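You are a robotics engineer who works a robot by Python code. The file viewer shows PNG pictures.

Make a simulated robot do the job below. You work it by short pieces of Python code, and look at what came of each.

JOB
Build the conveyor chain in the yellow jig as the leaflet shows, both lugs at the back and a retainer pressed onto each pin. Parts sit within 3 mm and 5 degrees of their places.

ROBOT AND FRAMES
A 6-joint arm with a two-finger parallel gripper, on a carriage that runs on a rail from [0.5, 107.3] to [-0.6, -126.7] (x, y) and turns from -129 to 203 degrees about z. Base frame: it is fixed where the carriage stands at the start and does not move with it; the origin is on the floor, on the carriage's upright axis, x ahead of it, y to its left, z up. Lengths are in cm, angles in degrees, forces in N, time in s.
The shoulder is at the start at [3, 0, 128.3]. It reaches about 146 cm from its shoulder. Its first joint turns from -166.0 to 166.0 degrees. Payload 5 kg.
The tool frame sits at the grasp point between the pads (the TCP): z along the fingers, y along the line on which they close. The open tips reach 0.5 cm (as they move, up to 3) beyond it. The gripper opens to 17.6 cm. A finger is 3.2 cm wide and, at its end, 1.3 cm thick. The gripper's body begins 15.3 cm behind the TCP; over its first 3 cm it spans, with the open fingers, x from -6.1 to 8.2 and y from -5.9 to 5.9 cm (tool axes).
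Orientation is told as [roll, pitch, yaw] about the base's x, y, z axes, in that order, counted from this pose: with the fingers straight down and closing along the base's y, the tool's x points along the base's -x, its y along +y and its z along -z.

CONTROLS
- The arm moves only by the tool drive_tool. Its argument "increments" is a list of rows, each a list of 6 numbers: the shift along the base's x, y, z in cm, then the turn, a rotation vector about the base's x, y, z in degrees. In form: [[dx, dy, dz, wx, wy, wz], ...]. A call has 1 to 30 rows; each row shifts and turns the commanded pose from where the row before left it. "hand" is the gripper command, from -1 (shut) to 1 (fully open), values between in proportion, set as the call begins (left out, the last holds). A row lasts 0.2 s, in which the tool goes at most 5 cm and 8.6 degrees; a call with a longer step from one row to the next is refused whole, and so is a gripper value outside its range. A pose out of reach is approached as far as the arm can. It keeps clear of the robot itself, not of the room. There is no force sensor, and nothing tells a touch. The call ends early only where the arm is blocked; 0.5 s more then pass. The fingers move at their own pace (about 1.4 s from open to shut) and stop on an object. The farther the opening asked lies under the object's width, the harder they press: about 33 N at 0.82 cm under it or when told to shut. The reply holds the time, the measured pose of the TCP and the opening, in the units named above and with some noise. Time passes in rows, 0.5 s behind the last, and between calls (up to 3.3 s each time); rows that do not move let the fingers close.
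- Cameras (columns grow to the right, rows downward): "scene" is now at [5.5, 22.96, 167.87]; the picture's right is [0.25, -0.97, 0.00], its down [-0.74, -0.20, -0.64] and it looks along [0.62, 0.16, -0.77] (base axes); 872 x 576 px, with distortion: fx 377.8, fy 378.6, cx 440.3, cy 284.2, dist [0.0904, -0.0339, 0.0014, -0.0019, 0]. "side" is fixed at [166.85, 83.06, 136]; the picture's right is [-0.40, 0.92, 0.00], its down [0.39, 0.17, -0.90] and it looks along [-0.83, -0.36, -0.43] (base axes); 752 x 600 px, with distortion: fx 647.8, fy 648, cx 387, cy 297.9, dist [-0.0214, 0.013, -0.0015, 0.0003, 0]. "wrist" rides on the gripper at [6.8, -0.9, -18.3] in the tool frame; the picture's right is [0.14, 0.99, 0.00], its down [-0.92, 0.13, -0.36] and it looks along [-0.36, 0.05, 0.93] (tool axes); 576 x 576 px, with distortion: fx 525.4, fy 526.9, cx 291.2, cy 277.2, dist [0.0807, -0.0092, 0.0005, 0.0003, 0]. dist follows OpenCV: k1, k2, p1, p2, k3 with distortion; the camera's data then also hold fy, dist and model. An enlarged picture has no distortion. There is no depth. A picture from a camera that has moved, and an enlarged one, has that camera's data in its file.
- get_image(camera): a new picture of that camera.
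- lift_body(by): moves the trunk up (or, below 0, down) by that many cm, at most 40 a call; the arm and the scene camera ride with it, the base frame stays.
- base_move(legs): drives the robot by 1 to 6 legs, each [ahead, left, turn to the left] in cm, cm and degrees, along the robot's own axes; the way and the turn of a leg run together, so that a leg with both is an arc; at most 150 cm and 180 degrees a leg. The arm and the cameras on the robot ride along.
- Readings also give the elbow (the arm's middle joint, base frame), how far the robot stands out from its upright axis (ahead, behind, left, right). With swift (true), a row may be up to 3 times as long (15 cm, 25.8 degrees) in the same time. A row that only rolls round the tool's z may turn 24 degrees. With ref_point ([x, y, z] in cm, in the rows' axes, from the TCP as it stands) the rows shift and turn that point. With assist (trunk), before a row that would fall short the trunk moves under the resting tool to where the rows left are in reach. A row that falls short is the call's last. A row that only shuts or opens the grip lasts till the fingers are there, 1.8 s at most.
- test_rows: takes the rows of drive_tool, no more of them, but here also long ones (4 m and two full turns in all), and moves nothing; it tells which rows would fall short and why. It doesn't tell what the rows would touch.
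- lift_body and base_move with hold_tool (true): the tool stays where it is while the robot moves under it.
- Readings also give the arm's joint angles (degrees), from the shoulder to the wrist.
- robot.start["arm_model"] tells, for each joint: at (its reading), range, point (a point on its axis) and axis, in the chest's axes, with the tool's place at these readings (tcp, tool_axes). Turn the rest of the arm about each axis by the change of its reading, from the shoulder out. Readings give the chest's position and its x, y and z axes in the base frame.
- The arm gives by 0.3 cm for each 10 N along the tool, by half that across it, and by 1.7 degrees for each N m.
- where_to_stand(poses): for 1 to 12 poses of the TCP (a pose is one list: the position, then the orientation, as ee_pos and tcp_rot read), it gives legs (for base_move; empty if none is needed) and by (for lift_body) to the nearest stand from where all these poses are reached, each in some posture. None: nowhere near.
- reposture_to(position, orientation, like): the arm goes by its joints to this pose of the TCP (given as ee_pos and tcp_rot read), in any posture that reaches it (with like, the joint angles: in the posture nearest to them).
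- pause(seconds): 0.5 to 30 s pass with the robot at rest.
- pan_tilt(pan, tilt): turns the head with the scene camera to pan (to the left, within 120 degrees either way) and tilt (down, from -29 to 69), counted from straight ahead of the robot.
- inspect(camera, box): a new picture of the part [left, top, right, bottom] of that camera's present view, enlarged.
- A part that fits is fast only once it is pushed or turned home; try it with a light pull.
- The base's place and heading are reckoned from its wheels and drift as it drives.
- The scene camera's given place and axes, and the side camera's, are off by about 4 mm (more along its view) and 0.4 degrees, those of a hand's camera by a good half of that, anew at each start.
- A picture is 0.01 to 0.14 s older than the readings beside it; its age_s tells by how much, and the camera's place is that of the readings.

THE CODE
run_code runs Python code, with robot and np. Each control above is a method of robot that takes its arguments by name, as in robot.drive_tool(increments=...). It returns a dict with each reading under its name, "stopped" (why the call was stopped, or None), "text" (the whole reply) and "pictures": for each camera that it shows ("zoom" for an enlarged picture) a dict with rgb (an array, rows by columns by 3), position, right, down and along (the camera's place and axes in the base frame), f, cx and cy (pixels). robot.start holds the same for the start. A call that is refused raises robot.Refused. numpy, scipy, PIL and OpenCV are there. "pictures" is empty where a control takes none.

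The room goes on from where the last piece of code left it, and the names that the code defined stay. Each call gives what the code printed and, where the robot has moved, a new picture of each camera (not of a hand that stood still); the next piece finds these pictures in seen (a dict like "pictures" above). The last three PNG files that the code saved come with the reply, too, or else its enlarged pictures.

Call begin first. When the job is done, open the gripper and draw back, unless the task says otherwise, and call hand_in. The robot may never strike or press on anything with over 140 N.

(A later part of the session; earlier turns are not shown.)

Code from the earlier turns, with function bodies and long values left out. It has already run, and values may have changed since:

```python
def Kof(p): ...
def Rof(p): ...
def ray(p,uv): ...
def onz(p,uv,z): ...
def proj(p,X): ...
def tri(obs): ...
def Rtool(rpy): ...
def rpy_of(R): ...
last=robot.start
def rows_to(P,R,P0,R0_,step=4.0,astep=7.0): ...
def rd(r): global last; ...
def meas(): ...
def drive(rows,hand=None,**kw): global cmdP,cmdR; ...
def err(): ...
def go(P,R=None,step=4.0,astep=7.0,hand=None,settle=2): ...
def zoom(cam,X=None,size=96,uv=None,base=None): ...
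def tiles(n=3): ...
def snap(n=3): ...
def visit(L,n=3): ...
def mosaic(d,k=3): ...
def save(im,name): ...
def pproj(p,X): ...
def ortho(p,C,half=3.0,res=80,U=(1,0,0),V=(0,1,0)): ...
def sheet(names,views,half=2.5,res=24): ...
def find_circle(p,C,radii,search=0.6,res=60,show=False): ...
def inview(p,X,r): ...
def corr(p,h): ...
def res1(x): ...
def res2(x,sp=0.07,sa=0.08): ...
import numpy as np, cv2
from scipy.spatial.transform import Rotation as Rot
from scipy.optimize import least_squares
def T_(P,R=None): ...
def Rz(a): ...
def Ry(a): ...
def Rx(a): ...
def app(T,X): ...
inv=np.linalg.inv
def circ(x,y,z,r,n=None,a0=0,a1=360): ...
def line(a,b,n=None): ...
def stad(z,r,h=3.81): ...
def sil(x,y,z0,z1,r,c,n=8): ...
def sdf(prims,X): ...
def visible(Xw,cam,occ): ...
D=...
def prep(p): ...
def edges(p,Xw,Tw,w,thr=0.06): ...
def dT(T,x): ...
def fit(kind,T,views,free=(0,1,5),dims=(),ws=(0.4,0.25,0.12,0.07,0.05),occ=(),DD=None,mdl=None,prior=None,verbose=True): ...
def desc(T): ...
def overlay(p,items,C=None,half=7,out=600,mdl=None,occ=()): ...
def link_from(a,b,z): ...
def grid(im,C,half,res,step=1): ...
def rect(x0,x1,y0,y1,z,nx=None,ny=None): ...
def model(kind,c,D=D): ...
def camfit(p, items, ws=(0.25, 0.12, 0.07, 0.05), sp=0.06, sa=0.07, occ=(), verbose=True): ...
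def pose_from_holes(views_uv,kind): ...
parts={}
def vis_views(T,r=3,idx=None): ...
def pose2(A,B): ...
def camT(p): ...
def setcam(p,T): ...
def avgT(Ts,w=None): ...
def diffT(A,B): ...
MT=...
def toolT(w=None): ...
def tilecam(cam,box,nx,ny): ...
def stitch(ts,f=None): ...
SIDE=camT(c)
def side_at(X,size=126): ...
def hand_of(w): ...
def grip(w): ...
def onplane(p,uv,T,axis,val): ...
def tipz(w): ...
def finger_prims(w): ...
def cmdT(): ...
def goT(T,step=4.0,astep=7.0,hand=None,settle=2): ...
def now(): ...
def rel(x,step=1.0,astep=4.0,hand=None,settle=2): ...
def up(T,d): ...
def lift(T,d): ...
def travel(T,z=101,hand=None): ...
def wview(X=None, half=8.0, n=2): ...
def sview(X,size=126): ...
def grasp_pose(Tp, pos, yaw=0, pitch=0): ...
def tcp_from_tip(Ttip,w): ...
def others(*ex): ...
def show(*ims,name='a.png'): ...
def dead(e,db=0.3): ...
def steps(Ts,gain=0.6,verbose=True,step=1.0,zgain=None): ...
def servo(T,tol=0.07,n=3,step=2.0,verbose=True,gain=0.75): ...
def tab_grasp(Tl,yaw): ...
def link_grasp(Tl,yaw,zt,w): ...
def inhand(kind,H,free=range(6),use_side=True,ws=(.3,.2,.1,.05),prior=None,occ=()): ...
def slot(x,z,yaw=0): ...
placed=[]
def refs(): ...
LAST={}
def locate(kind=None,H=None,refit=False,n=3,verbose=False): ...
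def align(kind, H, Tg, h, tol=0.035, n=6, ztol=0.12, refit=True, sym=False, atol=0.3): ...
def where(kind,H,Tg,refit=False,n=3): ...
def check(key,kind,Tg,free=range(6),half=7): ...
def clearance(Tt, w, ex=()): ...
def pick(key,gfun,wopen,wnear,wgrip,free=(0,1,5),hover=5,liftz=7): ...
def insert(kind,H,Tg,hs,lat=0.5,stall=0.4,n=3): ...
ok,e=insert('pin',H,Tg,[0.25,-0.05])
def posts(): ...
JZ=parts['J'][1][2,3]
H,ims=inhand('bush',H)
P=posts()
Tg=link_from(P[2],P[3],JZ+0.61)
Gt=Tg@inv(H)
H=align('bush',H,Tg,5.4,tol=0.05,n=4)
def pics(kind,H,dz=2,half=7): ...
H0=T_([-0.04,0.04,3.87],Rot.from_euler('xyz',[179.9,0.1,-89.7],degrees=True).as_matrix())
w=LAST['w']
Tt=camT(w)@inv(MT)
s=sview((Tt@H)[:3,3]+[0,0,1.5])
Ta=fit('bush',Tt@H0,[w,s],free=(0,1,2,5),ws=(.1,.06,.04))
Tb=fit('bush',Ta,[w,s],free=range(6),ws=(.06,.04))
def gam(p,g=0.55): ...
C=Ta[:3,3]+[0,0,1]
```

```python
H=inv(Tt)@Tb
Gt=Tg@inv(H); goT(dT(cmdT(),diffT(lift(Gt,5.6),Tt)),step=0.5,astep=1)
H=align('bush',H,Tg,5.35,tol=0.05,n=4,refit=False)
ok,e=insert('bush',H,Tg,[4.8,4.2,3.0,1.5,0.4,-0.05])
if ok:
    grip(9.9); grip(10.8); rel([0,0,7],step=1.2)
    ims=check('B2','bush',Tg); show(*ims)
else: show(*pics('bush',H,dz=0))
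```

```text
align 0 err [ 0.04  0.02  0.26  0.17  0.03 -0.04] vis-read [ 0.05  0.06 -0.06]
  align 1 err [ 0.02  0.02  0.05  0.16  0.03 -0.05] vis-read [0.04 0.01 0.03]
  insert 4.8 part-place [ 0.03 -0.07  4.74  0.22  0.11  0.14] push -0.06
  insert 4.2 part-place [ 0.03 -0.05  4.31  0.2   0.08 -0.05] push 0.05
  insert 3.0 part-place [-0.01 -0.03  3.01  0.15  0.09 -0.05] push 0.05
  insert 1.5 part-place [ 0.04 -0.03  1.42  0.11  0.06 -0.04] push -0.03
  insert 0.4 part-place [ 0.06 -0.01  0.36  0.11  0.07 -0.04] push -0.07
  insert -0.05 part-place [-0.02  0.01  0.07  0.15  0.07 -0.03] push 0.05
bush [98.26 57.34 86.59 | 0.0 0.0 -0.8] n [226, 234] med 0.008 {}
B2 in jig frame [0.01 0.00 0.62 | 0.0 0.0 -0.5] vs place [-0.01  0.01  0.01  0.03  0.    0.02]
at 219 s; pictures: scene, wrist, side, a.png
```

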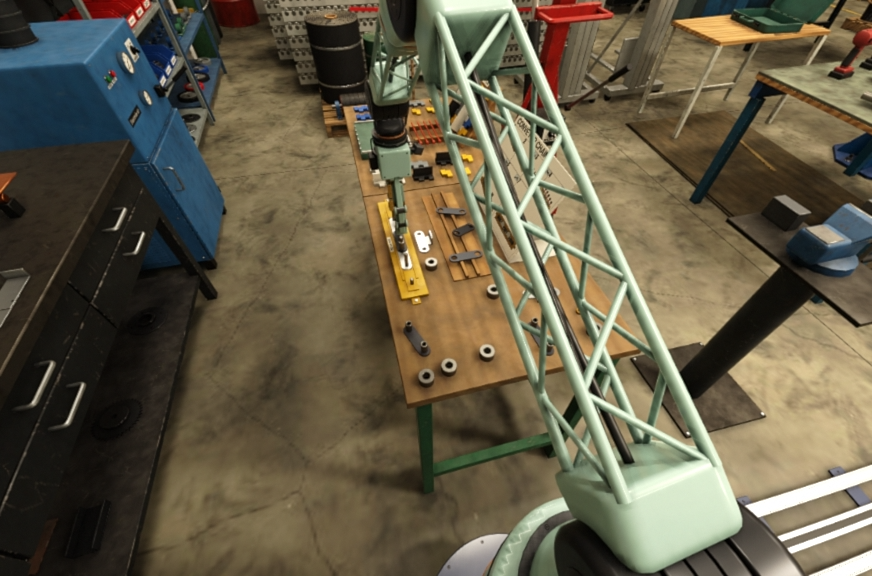

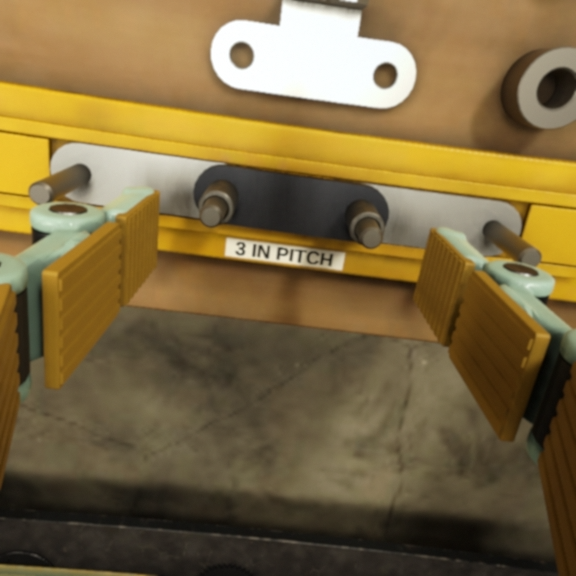

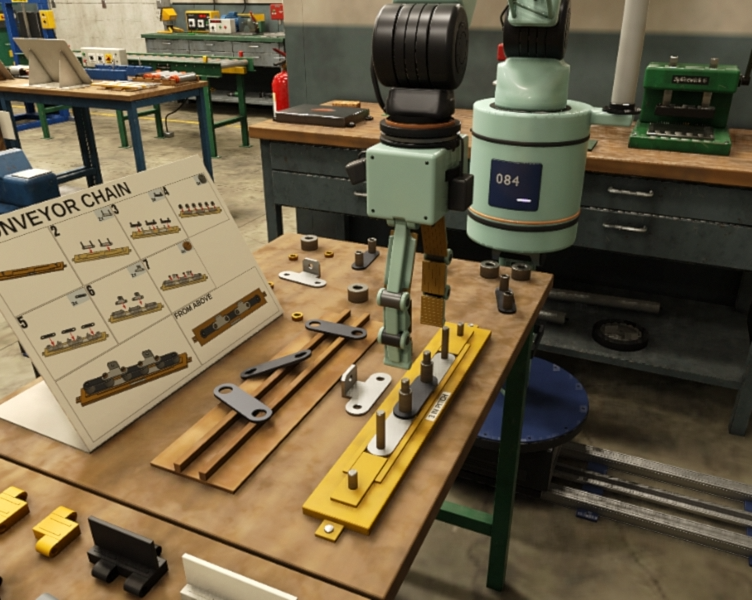

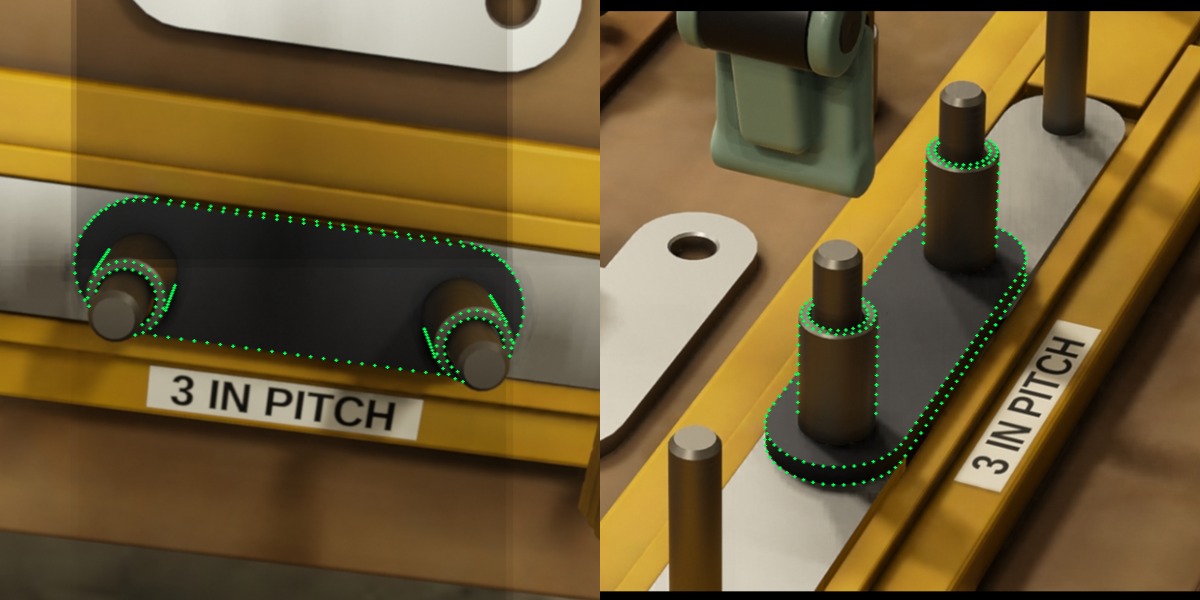

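```python
def update(keys,views,extra=()):
    for k in keys:
        kd,T0=parts[k]; oc=[(parts[j][1],model(parts[j][0],np.zeros(3),D)[1]) for j in ['J']+placed if j!=k]+list(extra)
        T=fit(kd,T0,views,free=(0,1,5) if kd not in('roller','ret') else (0,1),ws=(.1,.06,.04),occ=oc,verbose=False,prior=[.1,.1,.1,1,1,1])
        parts[k][1]=T; print('  ',k,desc(inv(parts['J'][1])@T),'moved',diffT(T,T0)[[0,1,5]])
def sjig():
    p=setcam(stitch(tilecam('side',[300,300,500,520],2,2)),SIDE); p['occ']=[(now(),finger_prims(last['grip_width']))]; return p
def refine(kind,H,free=range(6),prior=(.2,.2,.2,1,1,1)):
    Tt,_=locate(kind,H); w=LAST['w']; s=sview((Tt@H)[:3,3]+[0,0,1.2]); s['occ']=w['occ']
    oc=[(parts[j][1],model(parts[j][0],np.zeros(3),D)[1]) for j in ['J']+placed]
    T=fit(kind,Tt@H,[w,s],free=free,ws=(.14,.08,.05,.04),prior=prior,occ=oc); H2=inv(Tt)@T
    print('in hand',desc(H),'->',desc(H2),last['grip_width']); return H2
update(['P1','P2'],[LAST['w'],sjig()])
H=pick('B1',lambda T:link_grasp(T,90,1.0,9.37),10.8,9.6,8.4,liftz=8)
P=posts(); Tg=link_from(P[0],P[1],JZ+0.61); Gt=Tg@inv(H)
travel(lift(Gt,7.5),z=101); servo(lift(Gt,7.5),n=1)
H=refine('bush',H); Gt=Tg@inv(H); steps([lift(Gt,d) for d in(6.3,5.7)])
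H=align('bush',H,Tg,5.4,tol=0.05,n=4,refit=False)
show(*pics('bush',H,dz=0))
```

```text
P1 [7.67 -0.05 0.12 | -0.0 0.1 0.1] moved [-0.01 -0.01  0.02]
   P2 [-7.58 0.03 0.13 | -0.0 -0.0 -0.3] moved [ 0.05 -0.01 -0.15]
tool [  0.     0.   109.05] clear [(2.05, 'R1'), (2.05, 'R2'), (5.6, 'J')]
servo 1 err [-0.06 -0.14  0.03  0.14  0.08 -0.21] bias [ 0.17  0.08  0.13 -0.14 -0.08  0.26]
bush [60.64 60.13 84.91 | 0.0 0.0 19.1] n [257] med 0.005 {}
servo 2 err [-0.03 -0.03 -0.09  0.08  0.1   0.22] bias [ 0.13  0.06  0.09 -0.08 -0.11 -0.07]
width 9.35 [-0.09  0.06 -0.09  0.07  0.1   0.18]
servo 1 err [-0.05 -0.   -0.06  0.16 -0.03  0.04] bias [ 0.17 -0.1   0.01 -0.16  0.03 -0.04]
bush [82.93 57.51 93.94 | 0.1 -0.2 0.0] n [233, 151] med 0.006 {}
in hand [0.09 -0.07 3.67 | 179.9 0.1 -89.8] -> [0.04 0.02 3.73 | 179.9 0.3 -89.7] 9.35
  step 96.62 err [ 0.03 -0.04 -0.02  0.18 -0.19 -0.1 ] bias [ 0.14 -0.06  0.03 -0.22  0.01  0.02]
  step 96.02 err [-0.05  0.1  -0.06  0.21 -0.31 -0.09] bias [ 0.2  -0.18  0.07 -0.24  0.13  0.01]
  align 0 err [ 0.05  0.1   0.18  0.21 -0.3  -0.23] vis-read [ 0.08 -0.01 -0.06]
  align 1 err [ 0.05 -0.04  0.01  0.17 -0.29 -0.08] vis-read [-0.03 -0.05 -0.03]
  align 2 err [-0.04 -0.01  0.05  0.15 -0.23 -0.07] vis-read [0.07 0.01 0.04]
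at 241 s; pictures: scene, wrist, side, a.png
```

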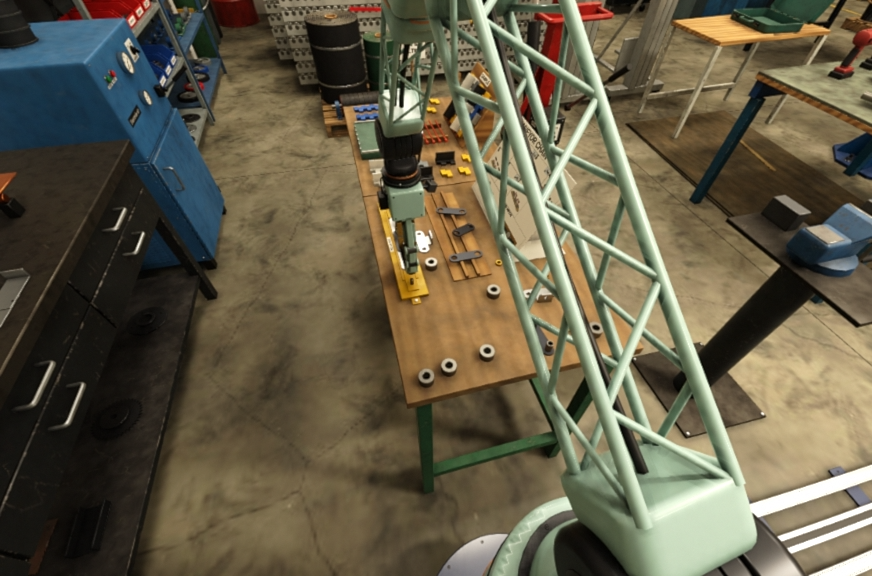

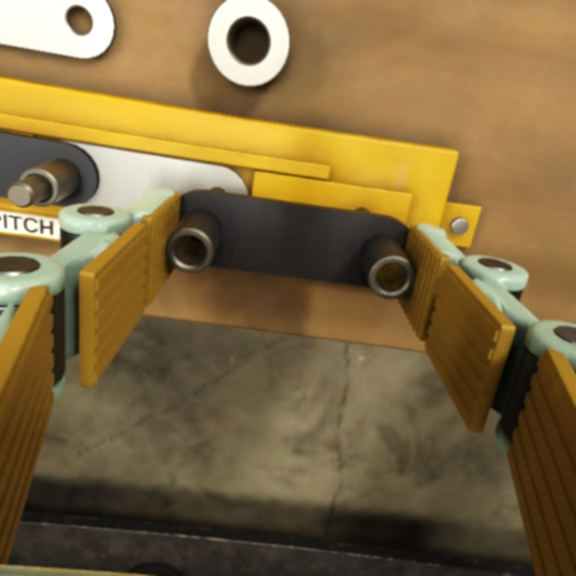

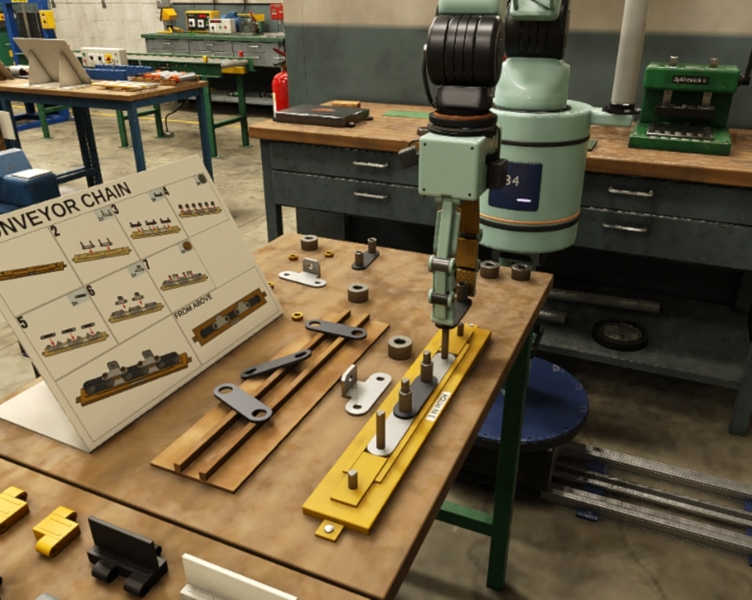

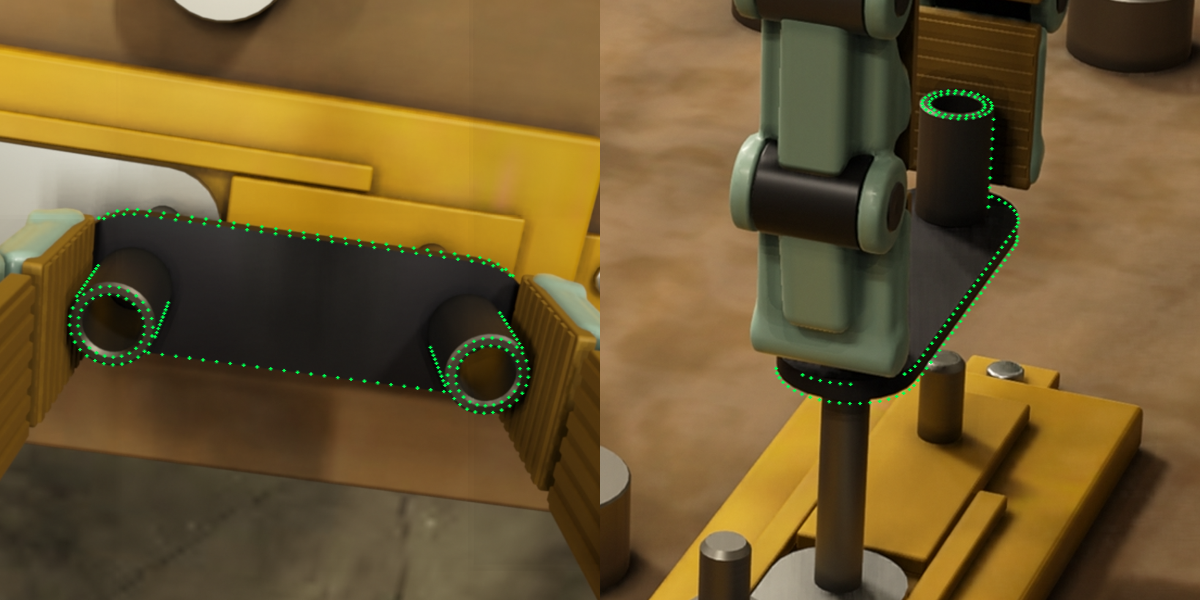

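```python
ok,e=insert('bush',H,Tg,[4.8,4.0,2.4,1.7,0.4,-0.05])
if ok:
    grip(9.9); grip(10.8); rel([0,0,7],step=1.2)
    ims=check('B1','bush',Tg); show(*ims)
    G=link_grasp(parts['B3'][1],90,1.0,9.37)
    Gt=link_grasp(slot(15.24,0.61),90,1.0,9.37)
    rows=[list(diffT(lift(Gt,10),cmdT())),[0,0,-10,0,0,0]]; print(robot.test_rows(increments=rows)['text'])
    rows=[list(diffT(lift(G,10),cmdT())),[0,0,-10,0,0,0]]; print(robot.test_rows(increments=rows)['text'])
else: show(*pics('bush',H,dz=0))
```

```text
insert 4.8 part-place [-0.02 -0.02  4.75  0.13 -0.28 -0.1 ] push -0.05
  insert 4.0 part-place [-0.   -0.08  3.99  0.15 -0.21 -0.05] push -0.06
  insert 2.4 part-place [ 0.04 -0.02  2.41  0.1  -0.26 -0.05] push -0.05
  insert 1.7 part-place [-0.02 -0.    1.71  0.07 -0.17 -0.06] push -0.04
  insert 0.4 part-place [ 0.01  0.    0.31  0.19 -0.3  -0.09] push -0.13
  insert -0.05 part-place [-0.02  0.02 -0.05  0.14 -0.33 -0.1 ] push -0.13
bush [82.98 57.43 86.60 | 0.0 -0.0 -0.0] n [237, 244] med 0.009 {}
B1 in jig frame [-15.27 0.03 0.63 | 0.0 -0.0 0.2] vs place [-0.05  0.01  0.02  0.01 -0.02 -0.14]
every row is in reach
every row is in reach
at 252 s; pictures: scene, wrist, side, a.png
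```

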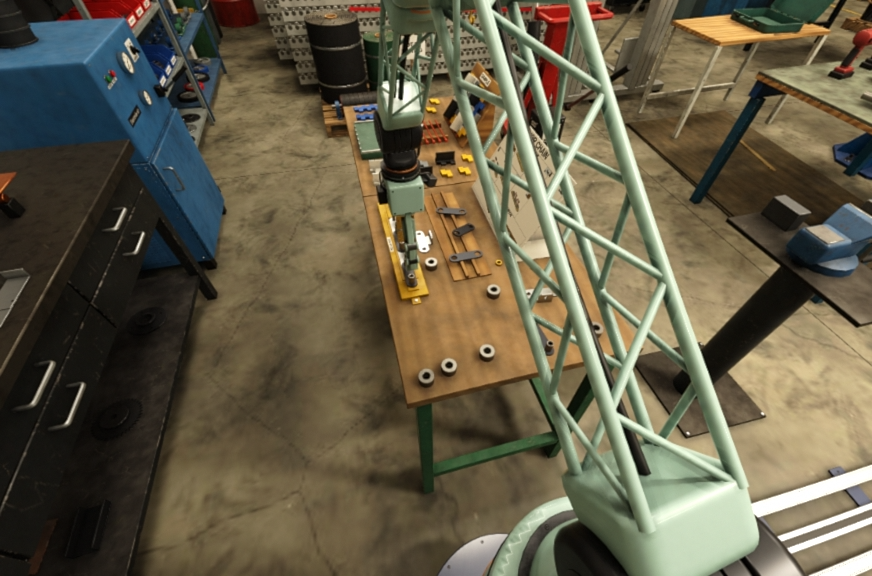

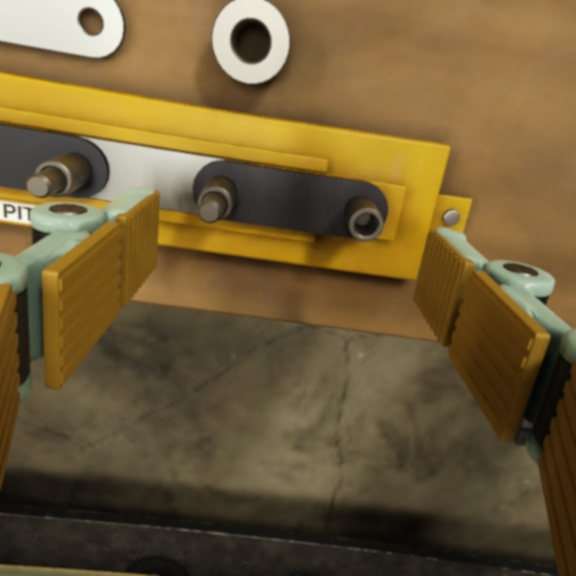

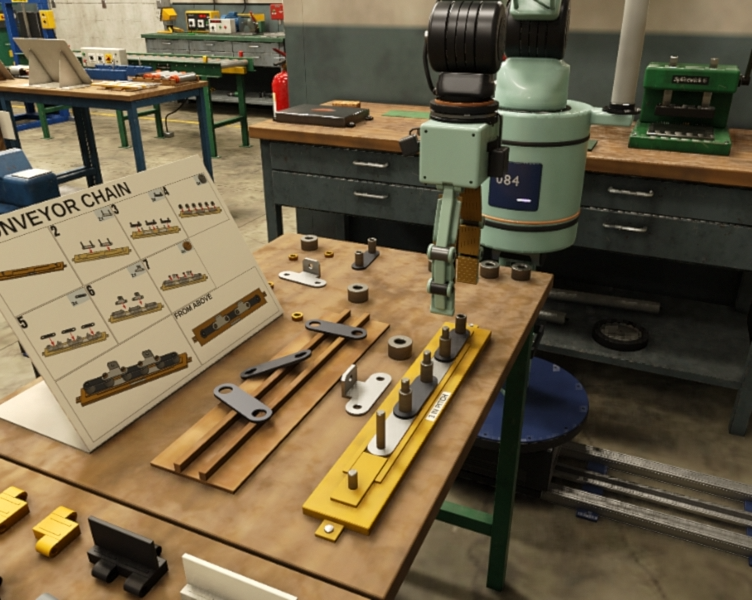

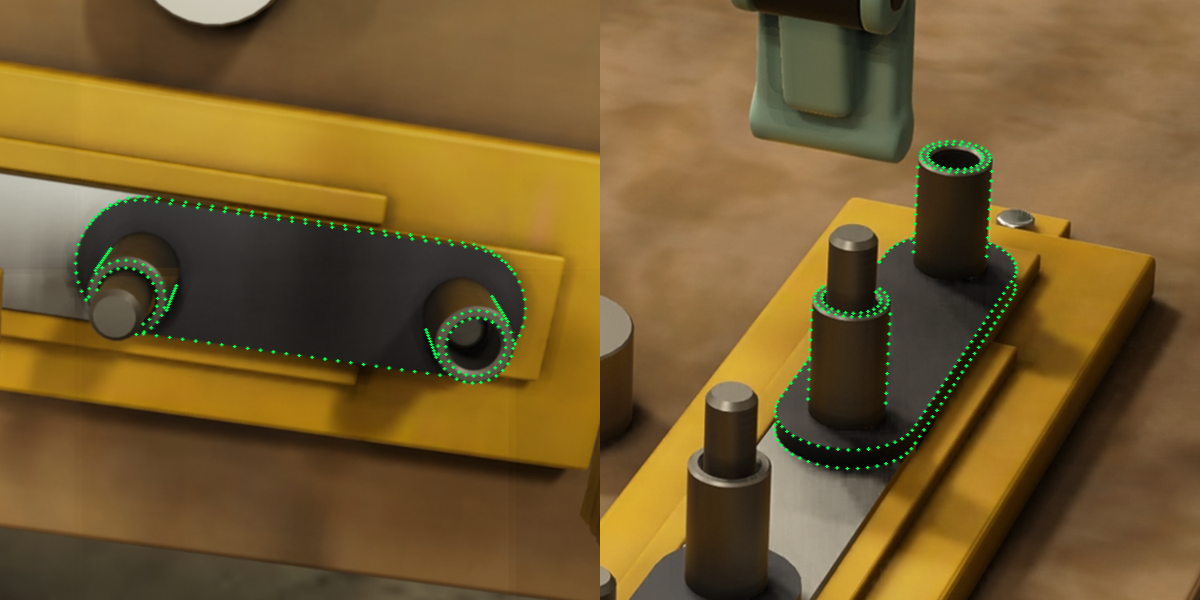

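```python
update(['P1','P2','B2'],[LAST['w'],sjig()])
H=pick('B3',lambda T:link_grasp(T,90,1.0,9.37),10.8,9.6,8.4,liftz=8)
P=posts(); Tg=link_from(P[4],P[5],JZ+0.62); Gt=Tg@inv(H)
travel(lift(Gt,7.5),z=101); servo(lift(Gt,7.5),n=1); print(last['joint angles'],last['chest position'])
H=refine('bush',H); Gt=Tg@inv(H); steps([lift(Gt,d) for d in(6.3,5.7)])
H=align('bush',H,Tg,5.4,tol=0.055,n=4,refit=False)
show(*pics('bush',H,dz=0))
```

```text
P1 [7.65 -0.05 0.12 | -0.0 0.1 0.1] moved [-0.02  0.    0.  ]
   P2 [-7.61 0.02 0.13 | -0.0 -0.0 -0.1] moved [-0.03 -0.01  0.26]
   B2 [0.01 -0.00 0.62 | 0.0 0.0 -0.5] moved [-0.   -0.01  0.04]
tool [ 0.    0.   94.56] clear [(3.16, 'L2'), (7.27, 'T1'), (7.84, 'R4')]
servo 1 err [ 0.11  0.06 -0.05 -0.1   0.08  0.02] bias [ 0.   -0.03  0.11  0.1  -0.08 -0.02]
bush [53.14 28.66 84.91 | 0.0 0.0 4.6] n [256] med 0.009 {}
servo 2 err [ 0.03 -0.03 -0.11 -0.03  0.04 -0.16] bias [ 0.21 -0.11  0.19  0.03 -0.04  0.14]
width 9.37 [ 0.03 -0.04 -0.1  -0.03  0.03 -0.17]
servo 1 err [-0.01  0.05 -0.01  0.   -0.1  -0.36] bias [ 0.07 -0.2   0.03 -0.    0.11  0.53]
[-3.5, 76.0, 0.0, 29.8, 0.0, 74.2, -85.7] [0.13, 49.84, 128.32]
bush [113.55 57.31 94.04 | 0.0 -0.2 -0.4] n [230, 162] med 0.008 {}
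in hand [-0.05 0.03 3.66 | -180.0 0.0 -90.2] -> [-0.02 0.02 3.69 | -180.0 0.1 -90.1] 9.37
  step 96.58 err [-0.07 -0.02 -0.04  0.01 -0.04  0.06] bias [ 0.14 -0.18  0.07 -0.02  0.01  0.27]
  step 95.98 err [-0.12 -0.12  0.03 -0.   -0.01  0.07] bias [ 0.23 -0.07  0.02 -0.01 -0.02  0.26]
  align 0 err [-0.07 -0.11  0.35  0.01 -0.03  0.05] vis-read [0.05 0.01 0.01]
  align 1 err [ 0.12  0.1  -0.18  0.02 -0.05  0.04] vis-read [0.06 0.02 0.  ]
  align 2 err [-0.01  0.02 -0.05  0.03 -0.02  0.05] vis-read [ 0.01  0.01 -0.05]
at 277 s; pictures: scene, wrist, side, a.png
```

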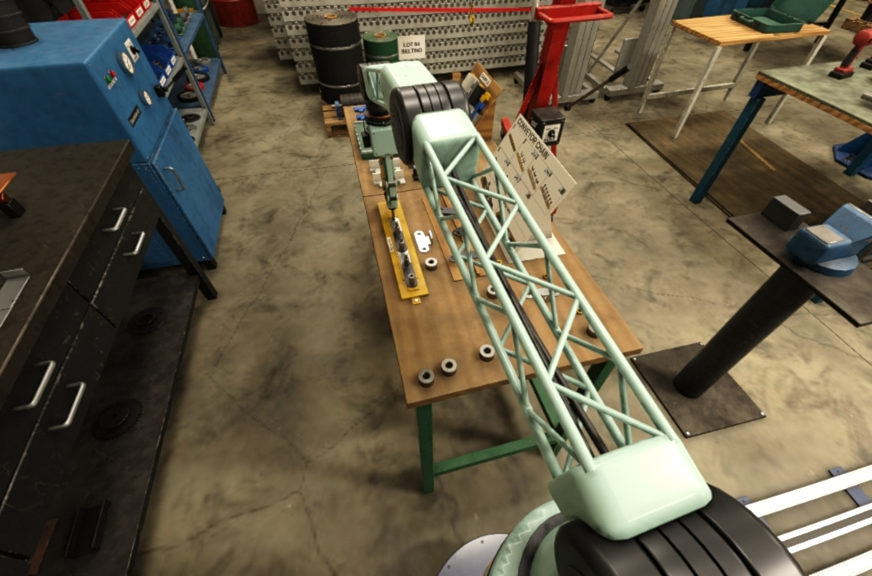

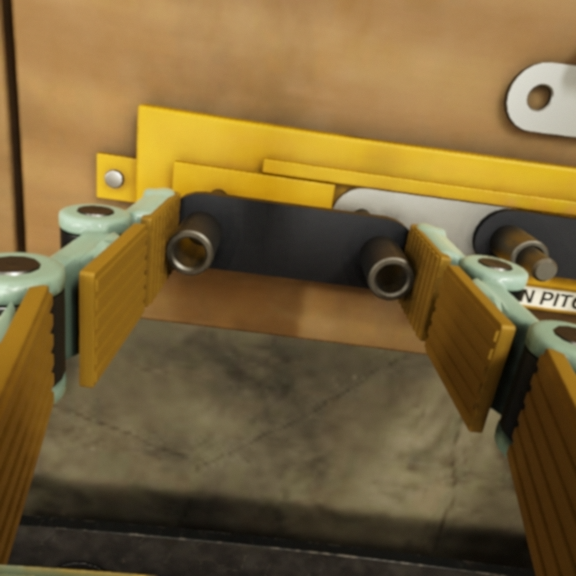

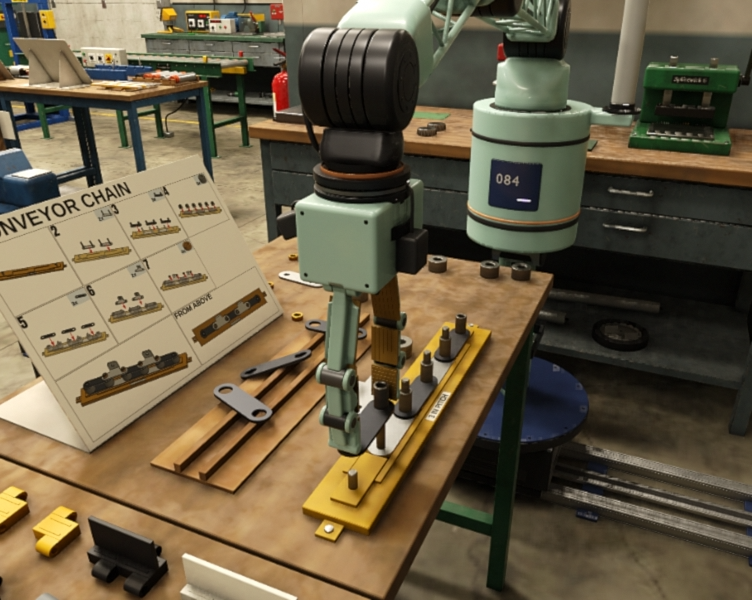

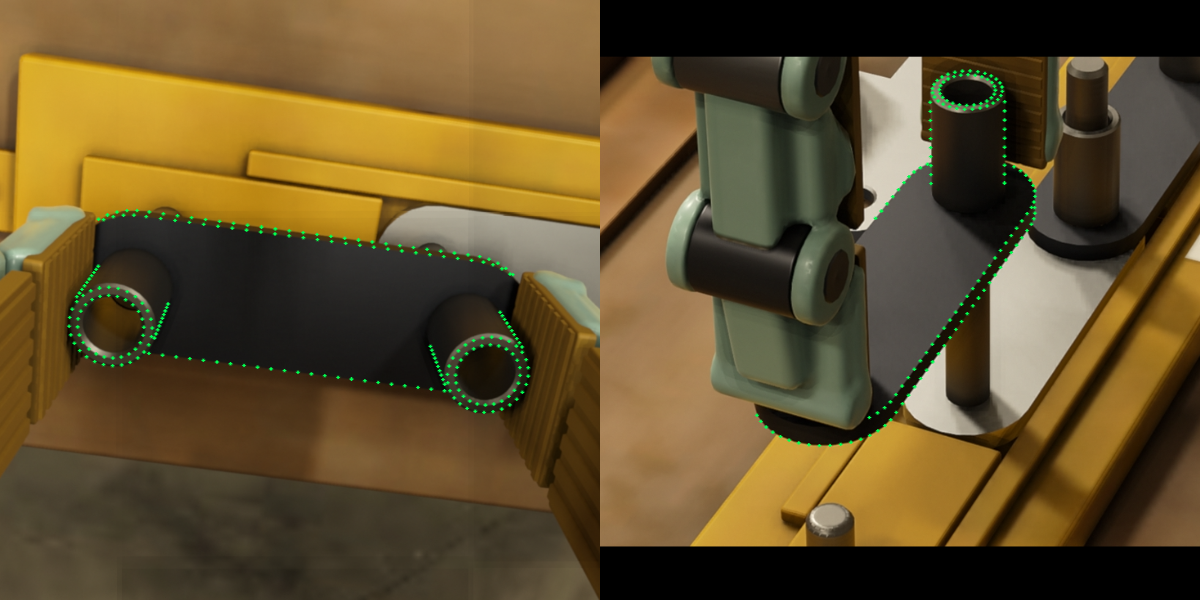

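```python
ok,e=insert('bush',H,Tg,[4.8,4.0,2.4,1.7,0.4,-0.05])
if ok:
    grip(9.9); grip(10.8); rel([0,0,7],step=1.2)
    ims=check('B3','bush',Tg); show(*ims)
    update(['P1','P2','B1','B2'],[LAST['w'],sjig()])
else: show(*pics('bush',H,dz=0))
```

```text
insert 4.8 part-place [-0.    0.01  4.84  0.02 -0.07  0.05] push 0.04
  insert 4.0 part-place [ 0.01 -0.06  4.02  0.1  -0.06  0.01] push 0.06
  insert 2.4 part-place [ 0.   -0.02  2.43  0.01 -0.06  0.05] push 0.10
  insert 1.7 part-place [-0.04 -0.04  1.63  0.11 -0.03  0.1 ] push 0.03
  insert 0.4 part-place [-0.03 -0.14  0.6   0.1   0.    0.14] push 0.23
  insert -0.05 part-place [-0.01 -0.13  0.16  0.12 -0.02  0.09] push 0.45
  STALL
at 285 s; pictures: scene, wrist, side, a.png
```

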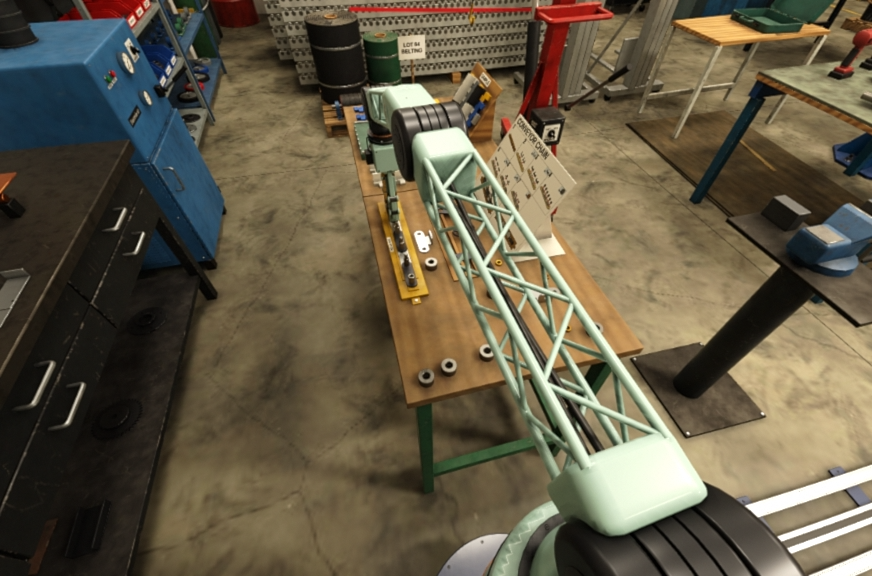

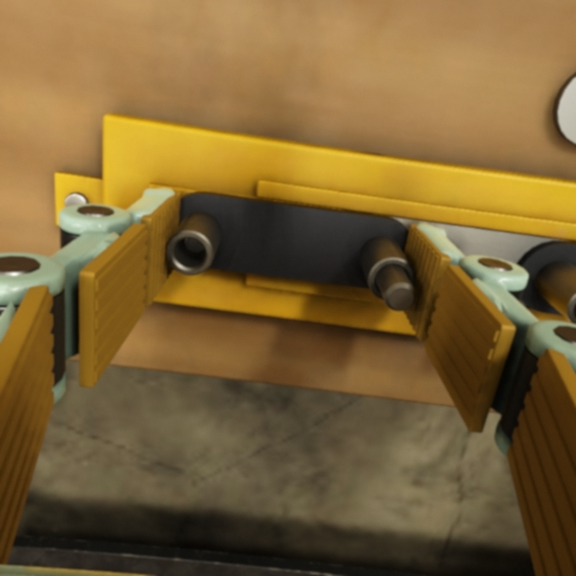

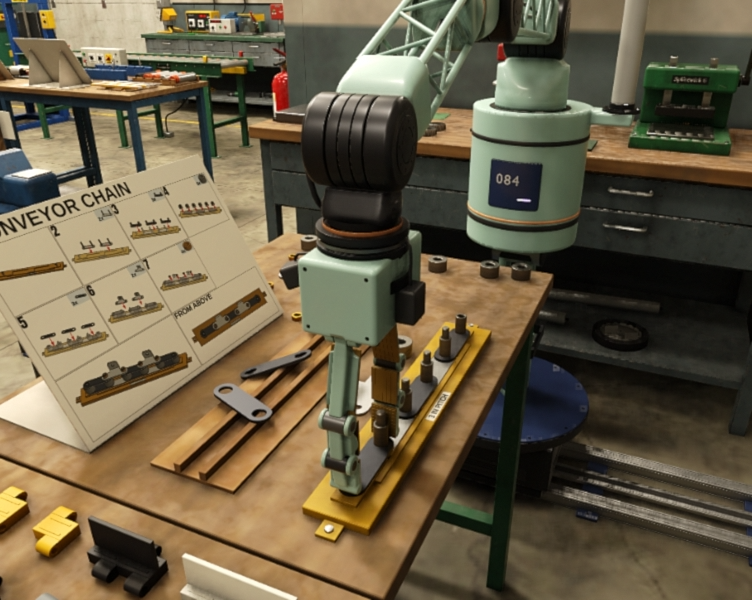

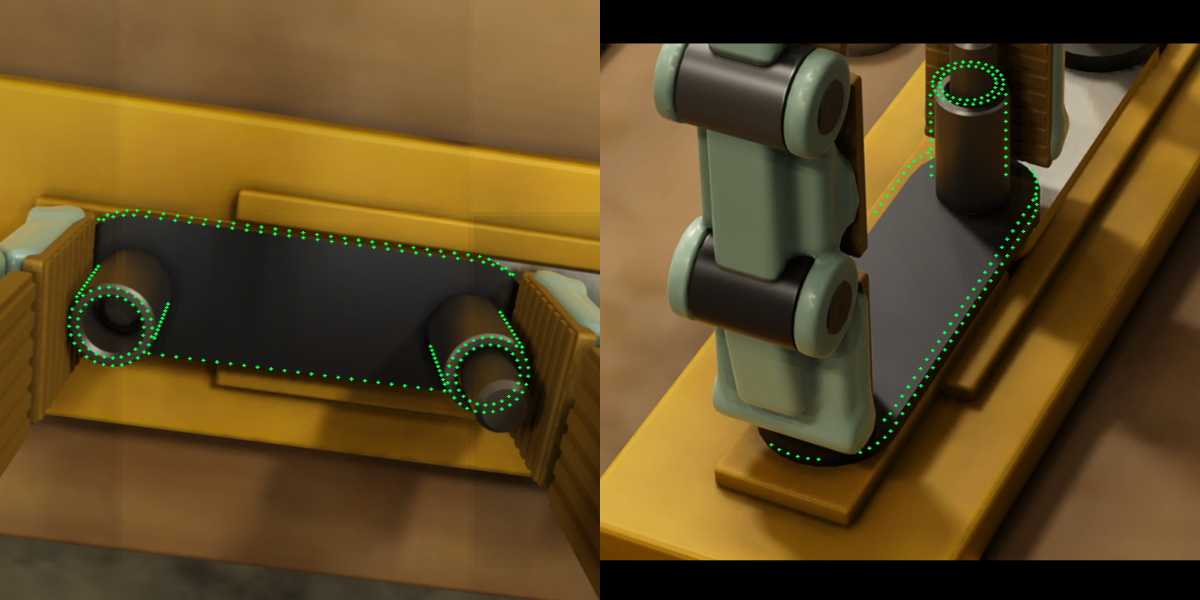

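```python
print('by readings',diffT(now()@H,Tg),'vis-read',LAST['d'])
s=sview(Tg[:3,3]+[0,0,1.5]); oc=[(parts[j][1],model(parts[j][0],np.zeros(3),D)[1]) for j in ['J']+placed]
T=fit('bush',now()@H,[s],free=(1,2),ws=(.15,.08,.04),occ=oc); print(diffT(T,Tg))
show(overlay(gam(LAST['w']),refs(),C=Tg[:3,3],half=11,out=1000,occ=[(Tg,model('bush',np.zeros(3),D)[1])]),overlay(gam(s),[('bush',Tg)],C=Tg[:3,3]+[0,0,1],half=5,out=800,occ=oc))
```

```text
by readings [-0.05 -0.12  0.06  0.09  0.01  0.07] vis-read [ 0.04 -0.02  0.1   0.03 -0.02  0.01]
bush [113.45 57.19 86.54 | 0.1 0.0 0.1] n [149] med 0.005 {}
[-0.05 -0.06 -0.05  0.09  0.01  0.07]
at 285 s; pictures: a.png
```

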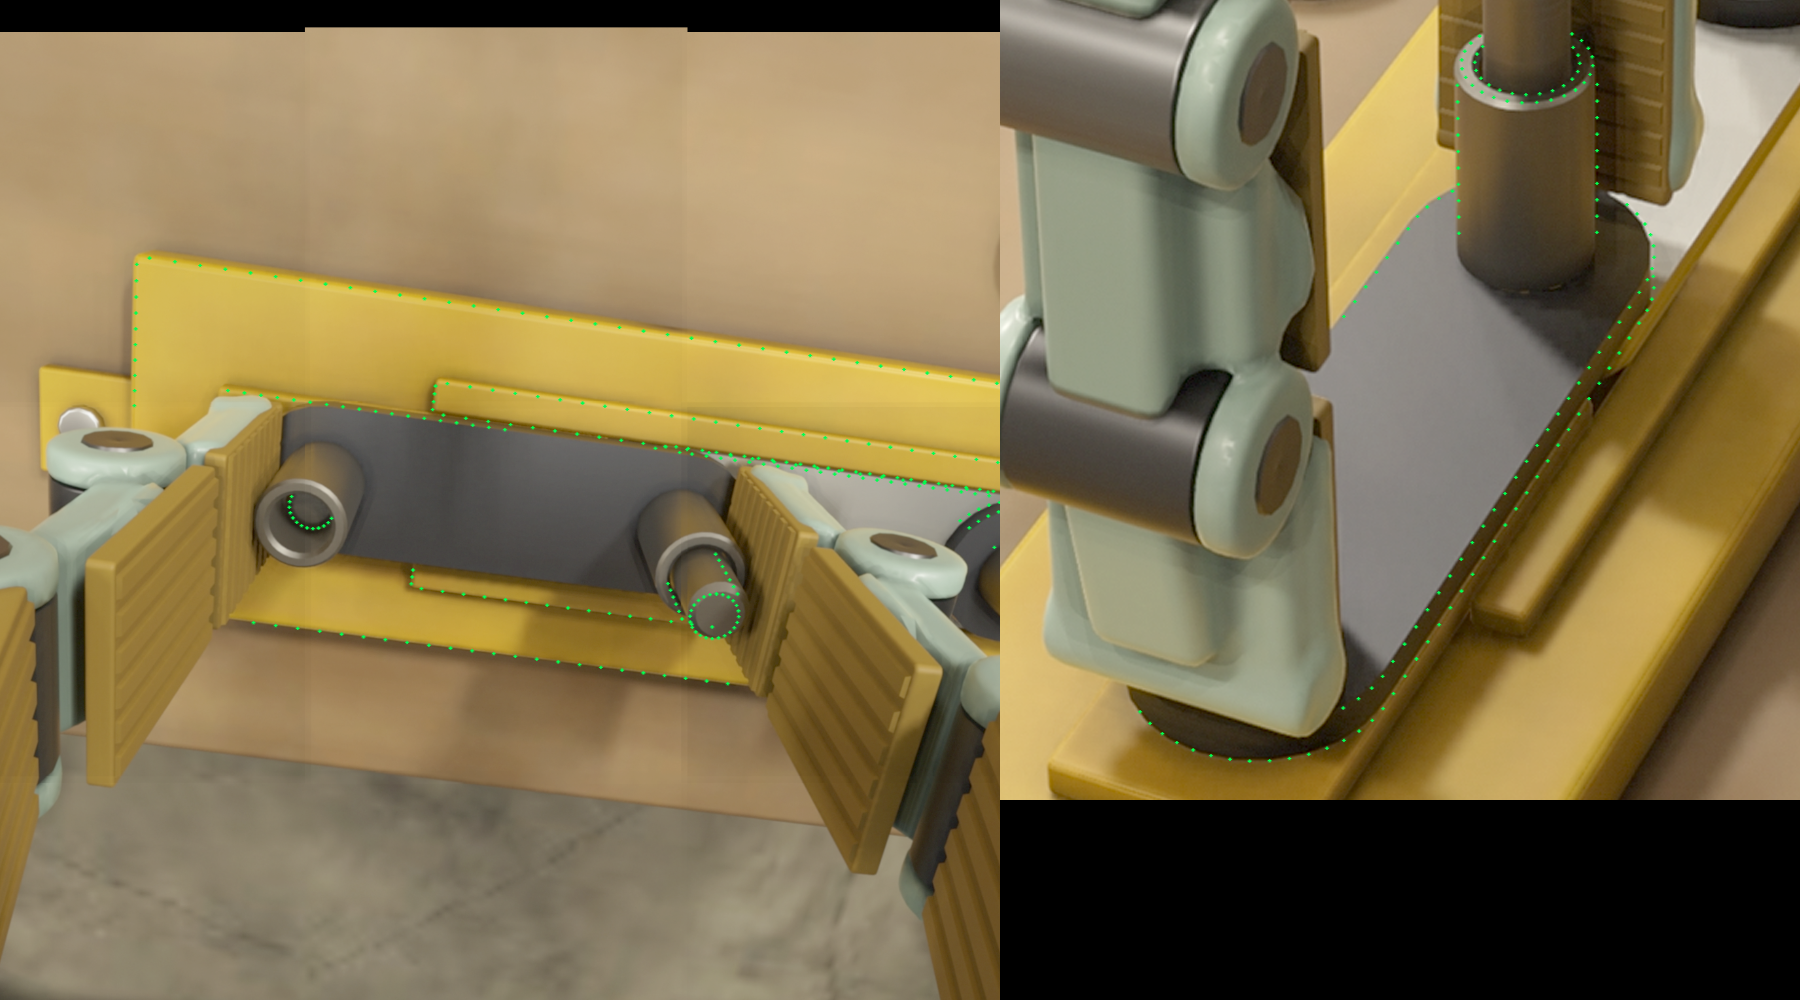

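```python
rel([0,0,0.25],step=0.2); grip(9.9); grip(10.8); rel([0,0,7],step=1.2)
ims=check('B3','bush',Tg); show(*ims)
update(['P1','P2','B1','B2'],[LAST['w'],sjig()])
def locate(kind=None,H=None,refit=False,n=3,verbose=False):
    Tn=now(); w=wview(app(Tn,[0,0,3]),half=30,n=n); prep(w)
    rf=refs(); ocr=[(T,model(k,np.zeros(3),D)[1]) for k,T in rf]
    fp=finger_prims(last['grip_width'])
    if kind: s=sview((Tn@H)[:3,3]+[0,0,1.0]); prep(s); hp=model(kind,np.zeros(3),D)[1]
    x=np.zeros(6)
    for ww in(0.13,0.08,0.05,0.04):
        Tt=dT(Tn,x); c=setcam(w,Tt@MT); oc=ocr+[(Tt,fp)]+([(Tt@H,hp)] if kind else []); M=[]
        for k,T in rf:
            E,_=model(k,app(inv(T),c['position']),D); Xw=app(T,E[:,:3])
            q,nn,ok,wt,sc=edges(c,Xw,E[:,3:]@T[:3,:3].T,ww)
            if ok.sum()==0: continue
            ok[ok]=visible(Xw[ok],c['position'],oc); M.append((Xw[ok],q[ok],nn[ok],wt[ok]/sc*(0.6 if k=='jig' else 1)))
        X,q,nn,wt=[np.concatenate(a) for a in zip(*M)]
        if kind:
            Tp=Tt@H; E,_=model(kind,app(inv(Tp),s['position']),D); Xw=app(Tp,E[:,:3])
            q2,n2,ok,w2,sc=edges(s,Xw,E[:,3:]@Tp[:3,:3].T,ww); ok&=visible(Xw,s['position'],oc)
            Xo,q2,n2,w2=E[ok,:3],q2[ok],n2[ok],w2[ok]/sc
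        fs=max(ww/4,0.015)
        def g(x):
            Tt=dT(Tn,x); r=((pproj(setcam(w,Tt@MT),X)-q)*nn).sum(1)*wt
            if kind: r=np.r_[r,((pproj(s,app(Tt@H,Xo))-q2)*n2).sum(1)*w2]
            return np.r_[np.sign(r)*fs*np.sqrt(np.log1p((r/fs)**2)),x/np.array([.05]*3+[.04]*3)*0.04]
        x=least_squares(g,x).x
    Tt=dT(Tn,x); wc=setcam(w,Tt@MT); wc['occ']=[(Tt,fp)]
    LAST['w']=wc; LAST['d']=x
    if kind: s['occ']=wc['occ']; LAST['s']=s
    return Tt,H
def refine(kind,H,free=range(6),prior=(.2,.2,.2,1,1,1),ws=(.14,.08,.05,.04)):
    Tt,_=locate(); w=LAST['w']; s=sview((Tt@H)[:3,3]+[0,0,1.2]); s['occ']=w['occ']
    oc=[(parts[j][1],model(parts[j][0],np.zeros(3),D)[1]) for j in ['J']+placed]
    T=fit(kind,Tt@H,[w,s],free=free,ws=ws,prior=prior,occ=oc); H2=inv(Tt)@T
    print('in hand',desc(H),'->',desc(H2),last['grip_width'],'vis-read',LAST['d'][:3]); return H2
```

```text
bush [113.50 57.21 86.58 | -0.1 0.1 0.1] n [234, 253] med 0.007 {}
B3 in jig frame [15.25 -0.06 0.61 | -0.1 0.1 0.3] vs place [-0.   -0.04 -0.01 -0.05  0.08  0.  ]
   P1 [7.61 -0.06 0.12 | -0.0 0.1 -0.0] moved [-0.04 -0.02 -0.09]
   P2 [-7.60 0.03 0.13 | -0.0 -0.0 -0.1] moved [ 0.01  0.01 -0.06]
   B1 [-15.29 0.03 0.63 | 0.0 -0.0 0.3] moved [-0.02 -0.    0.03]
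   B2 [-0.00 -0.01 0.62 | 0.0 0.0 -0.4] moved [-0.02 -0.01  0.03]
at 290 s; pictures: scene, wrist, side, a.png
```

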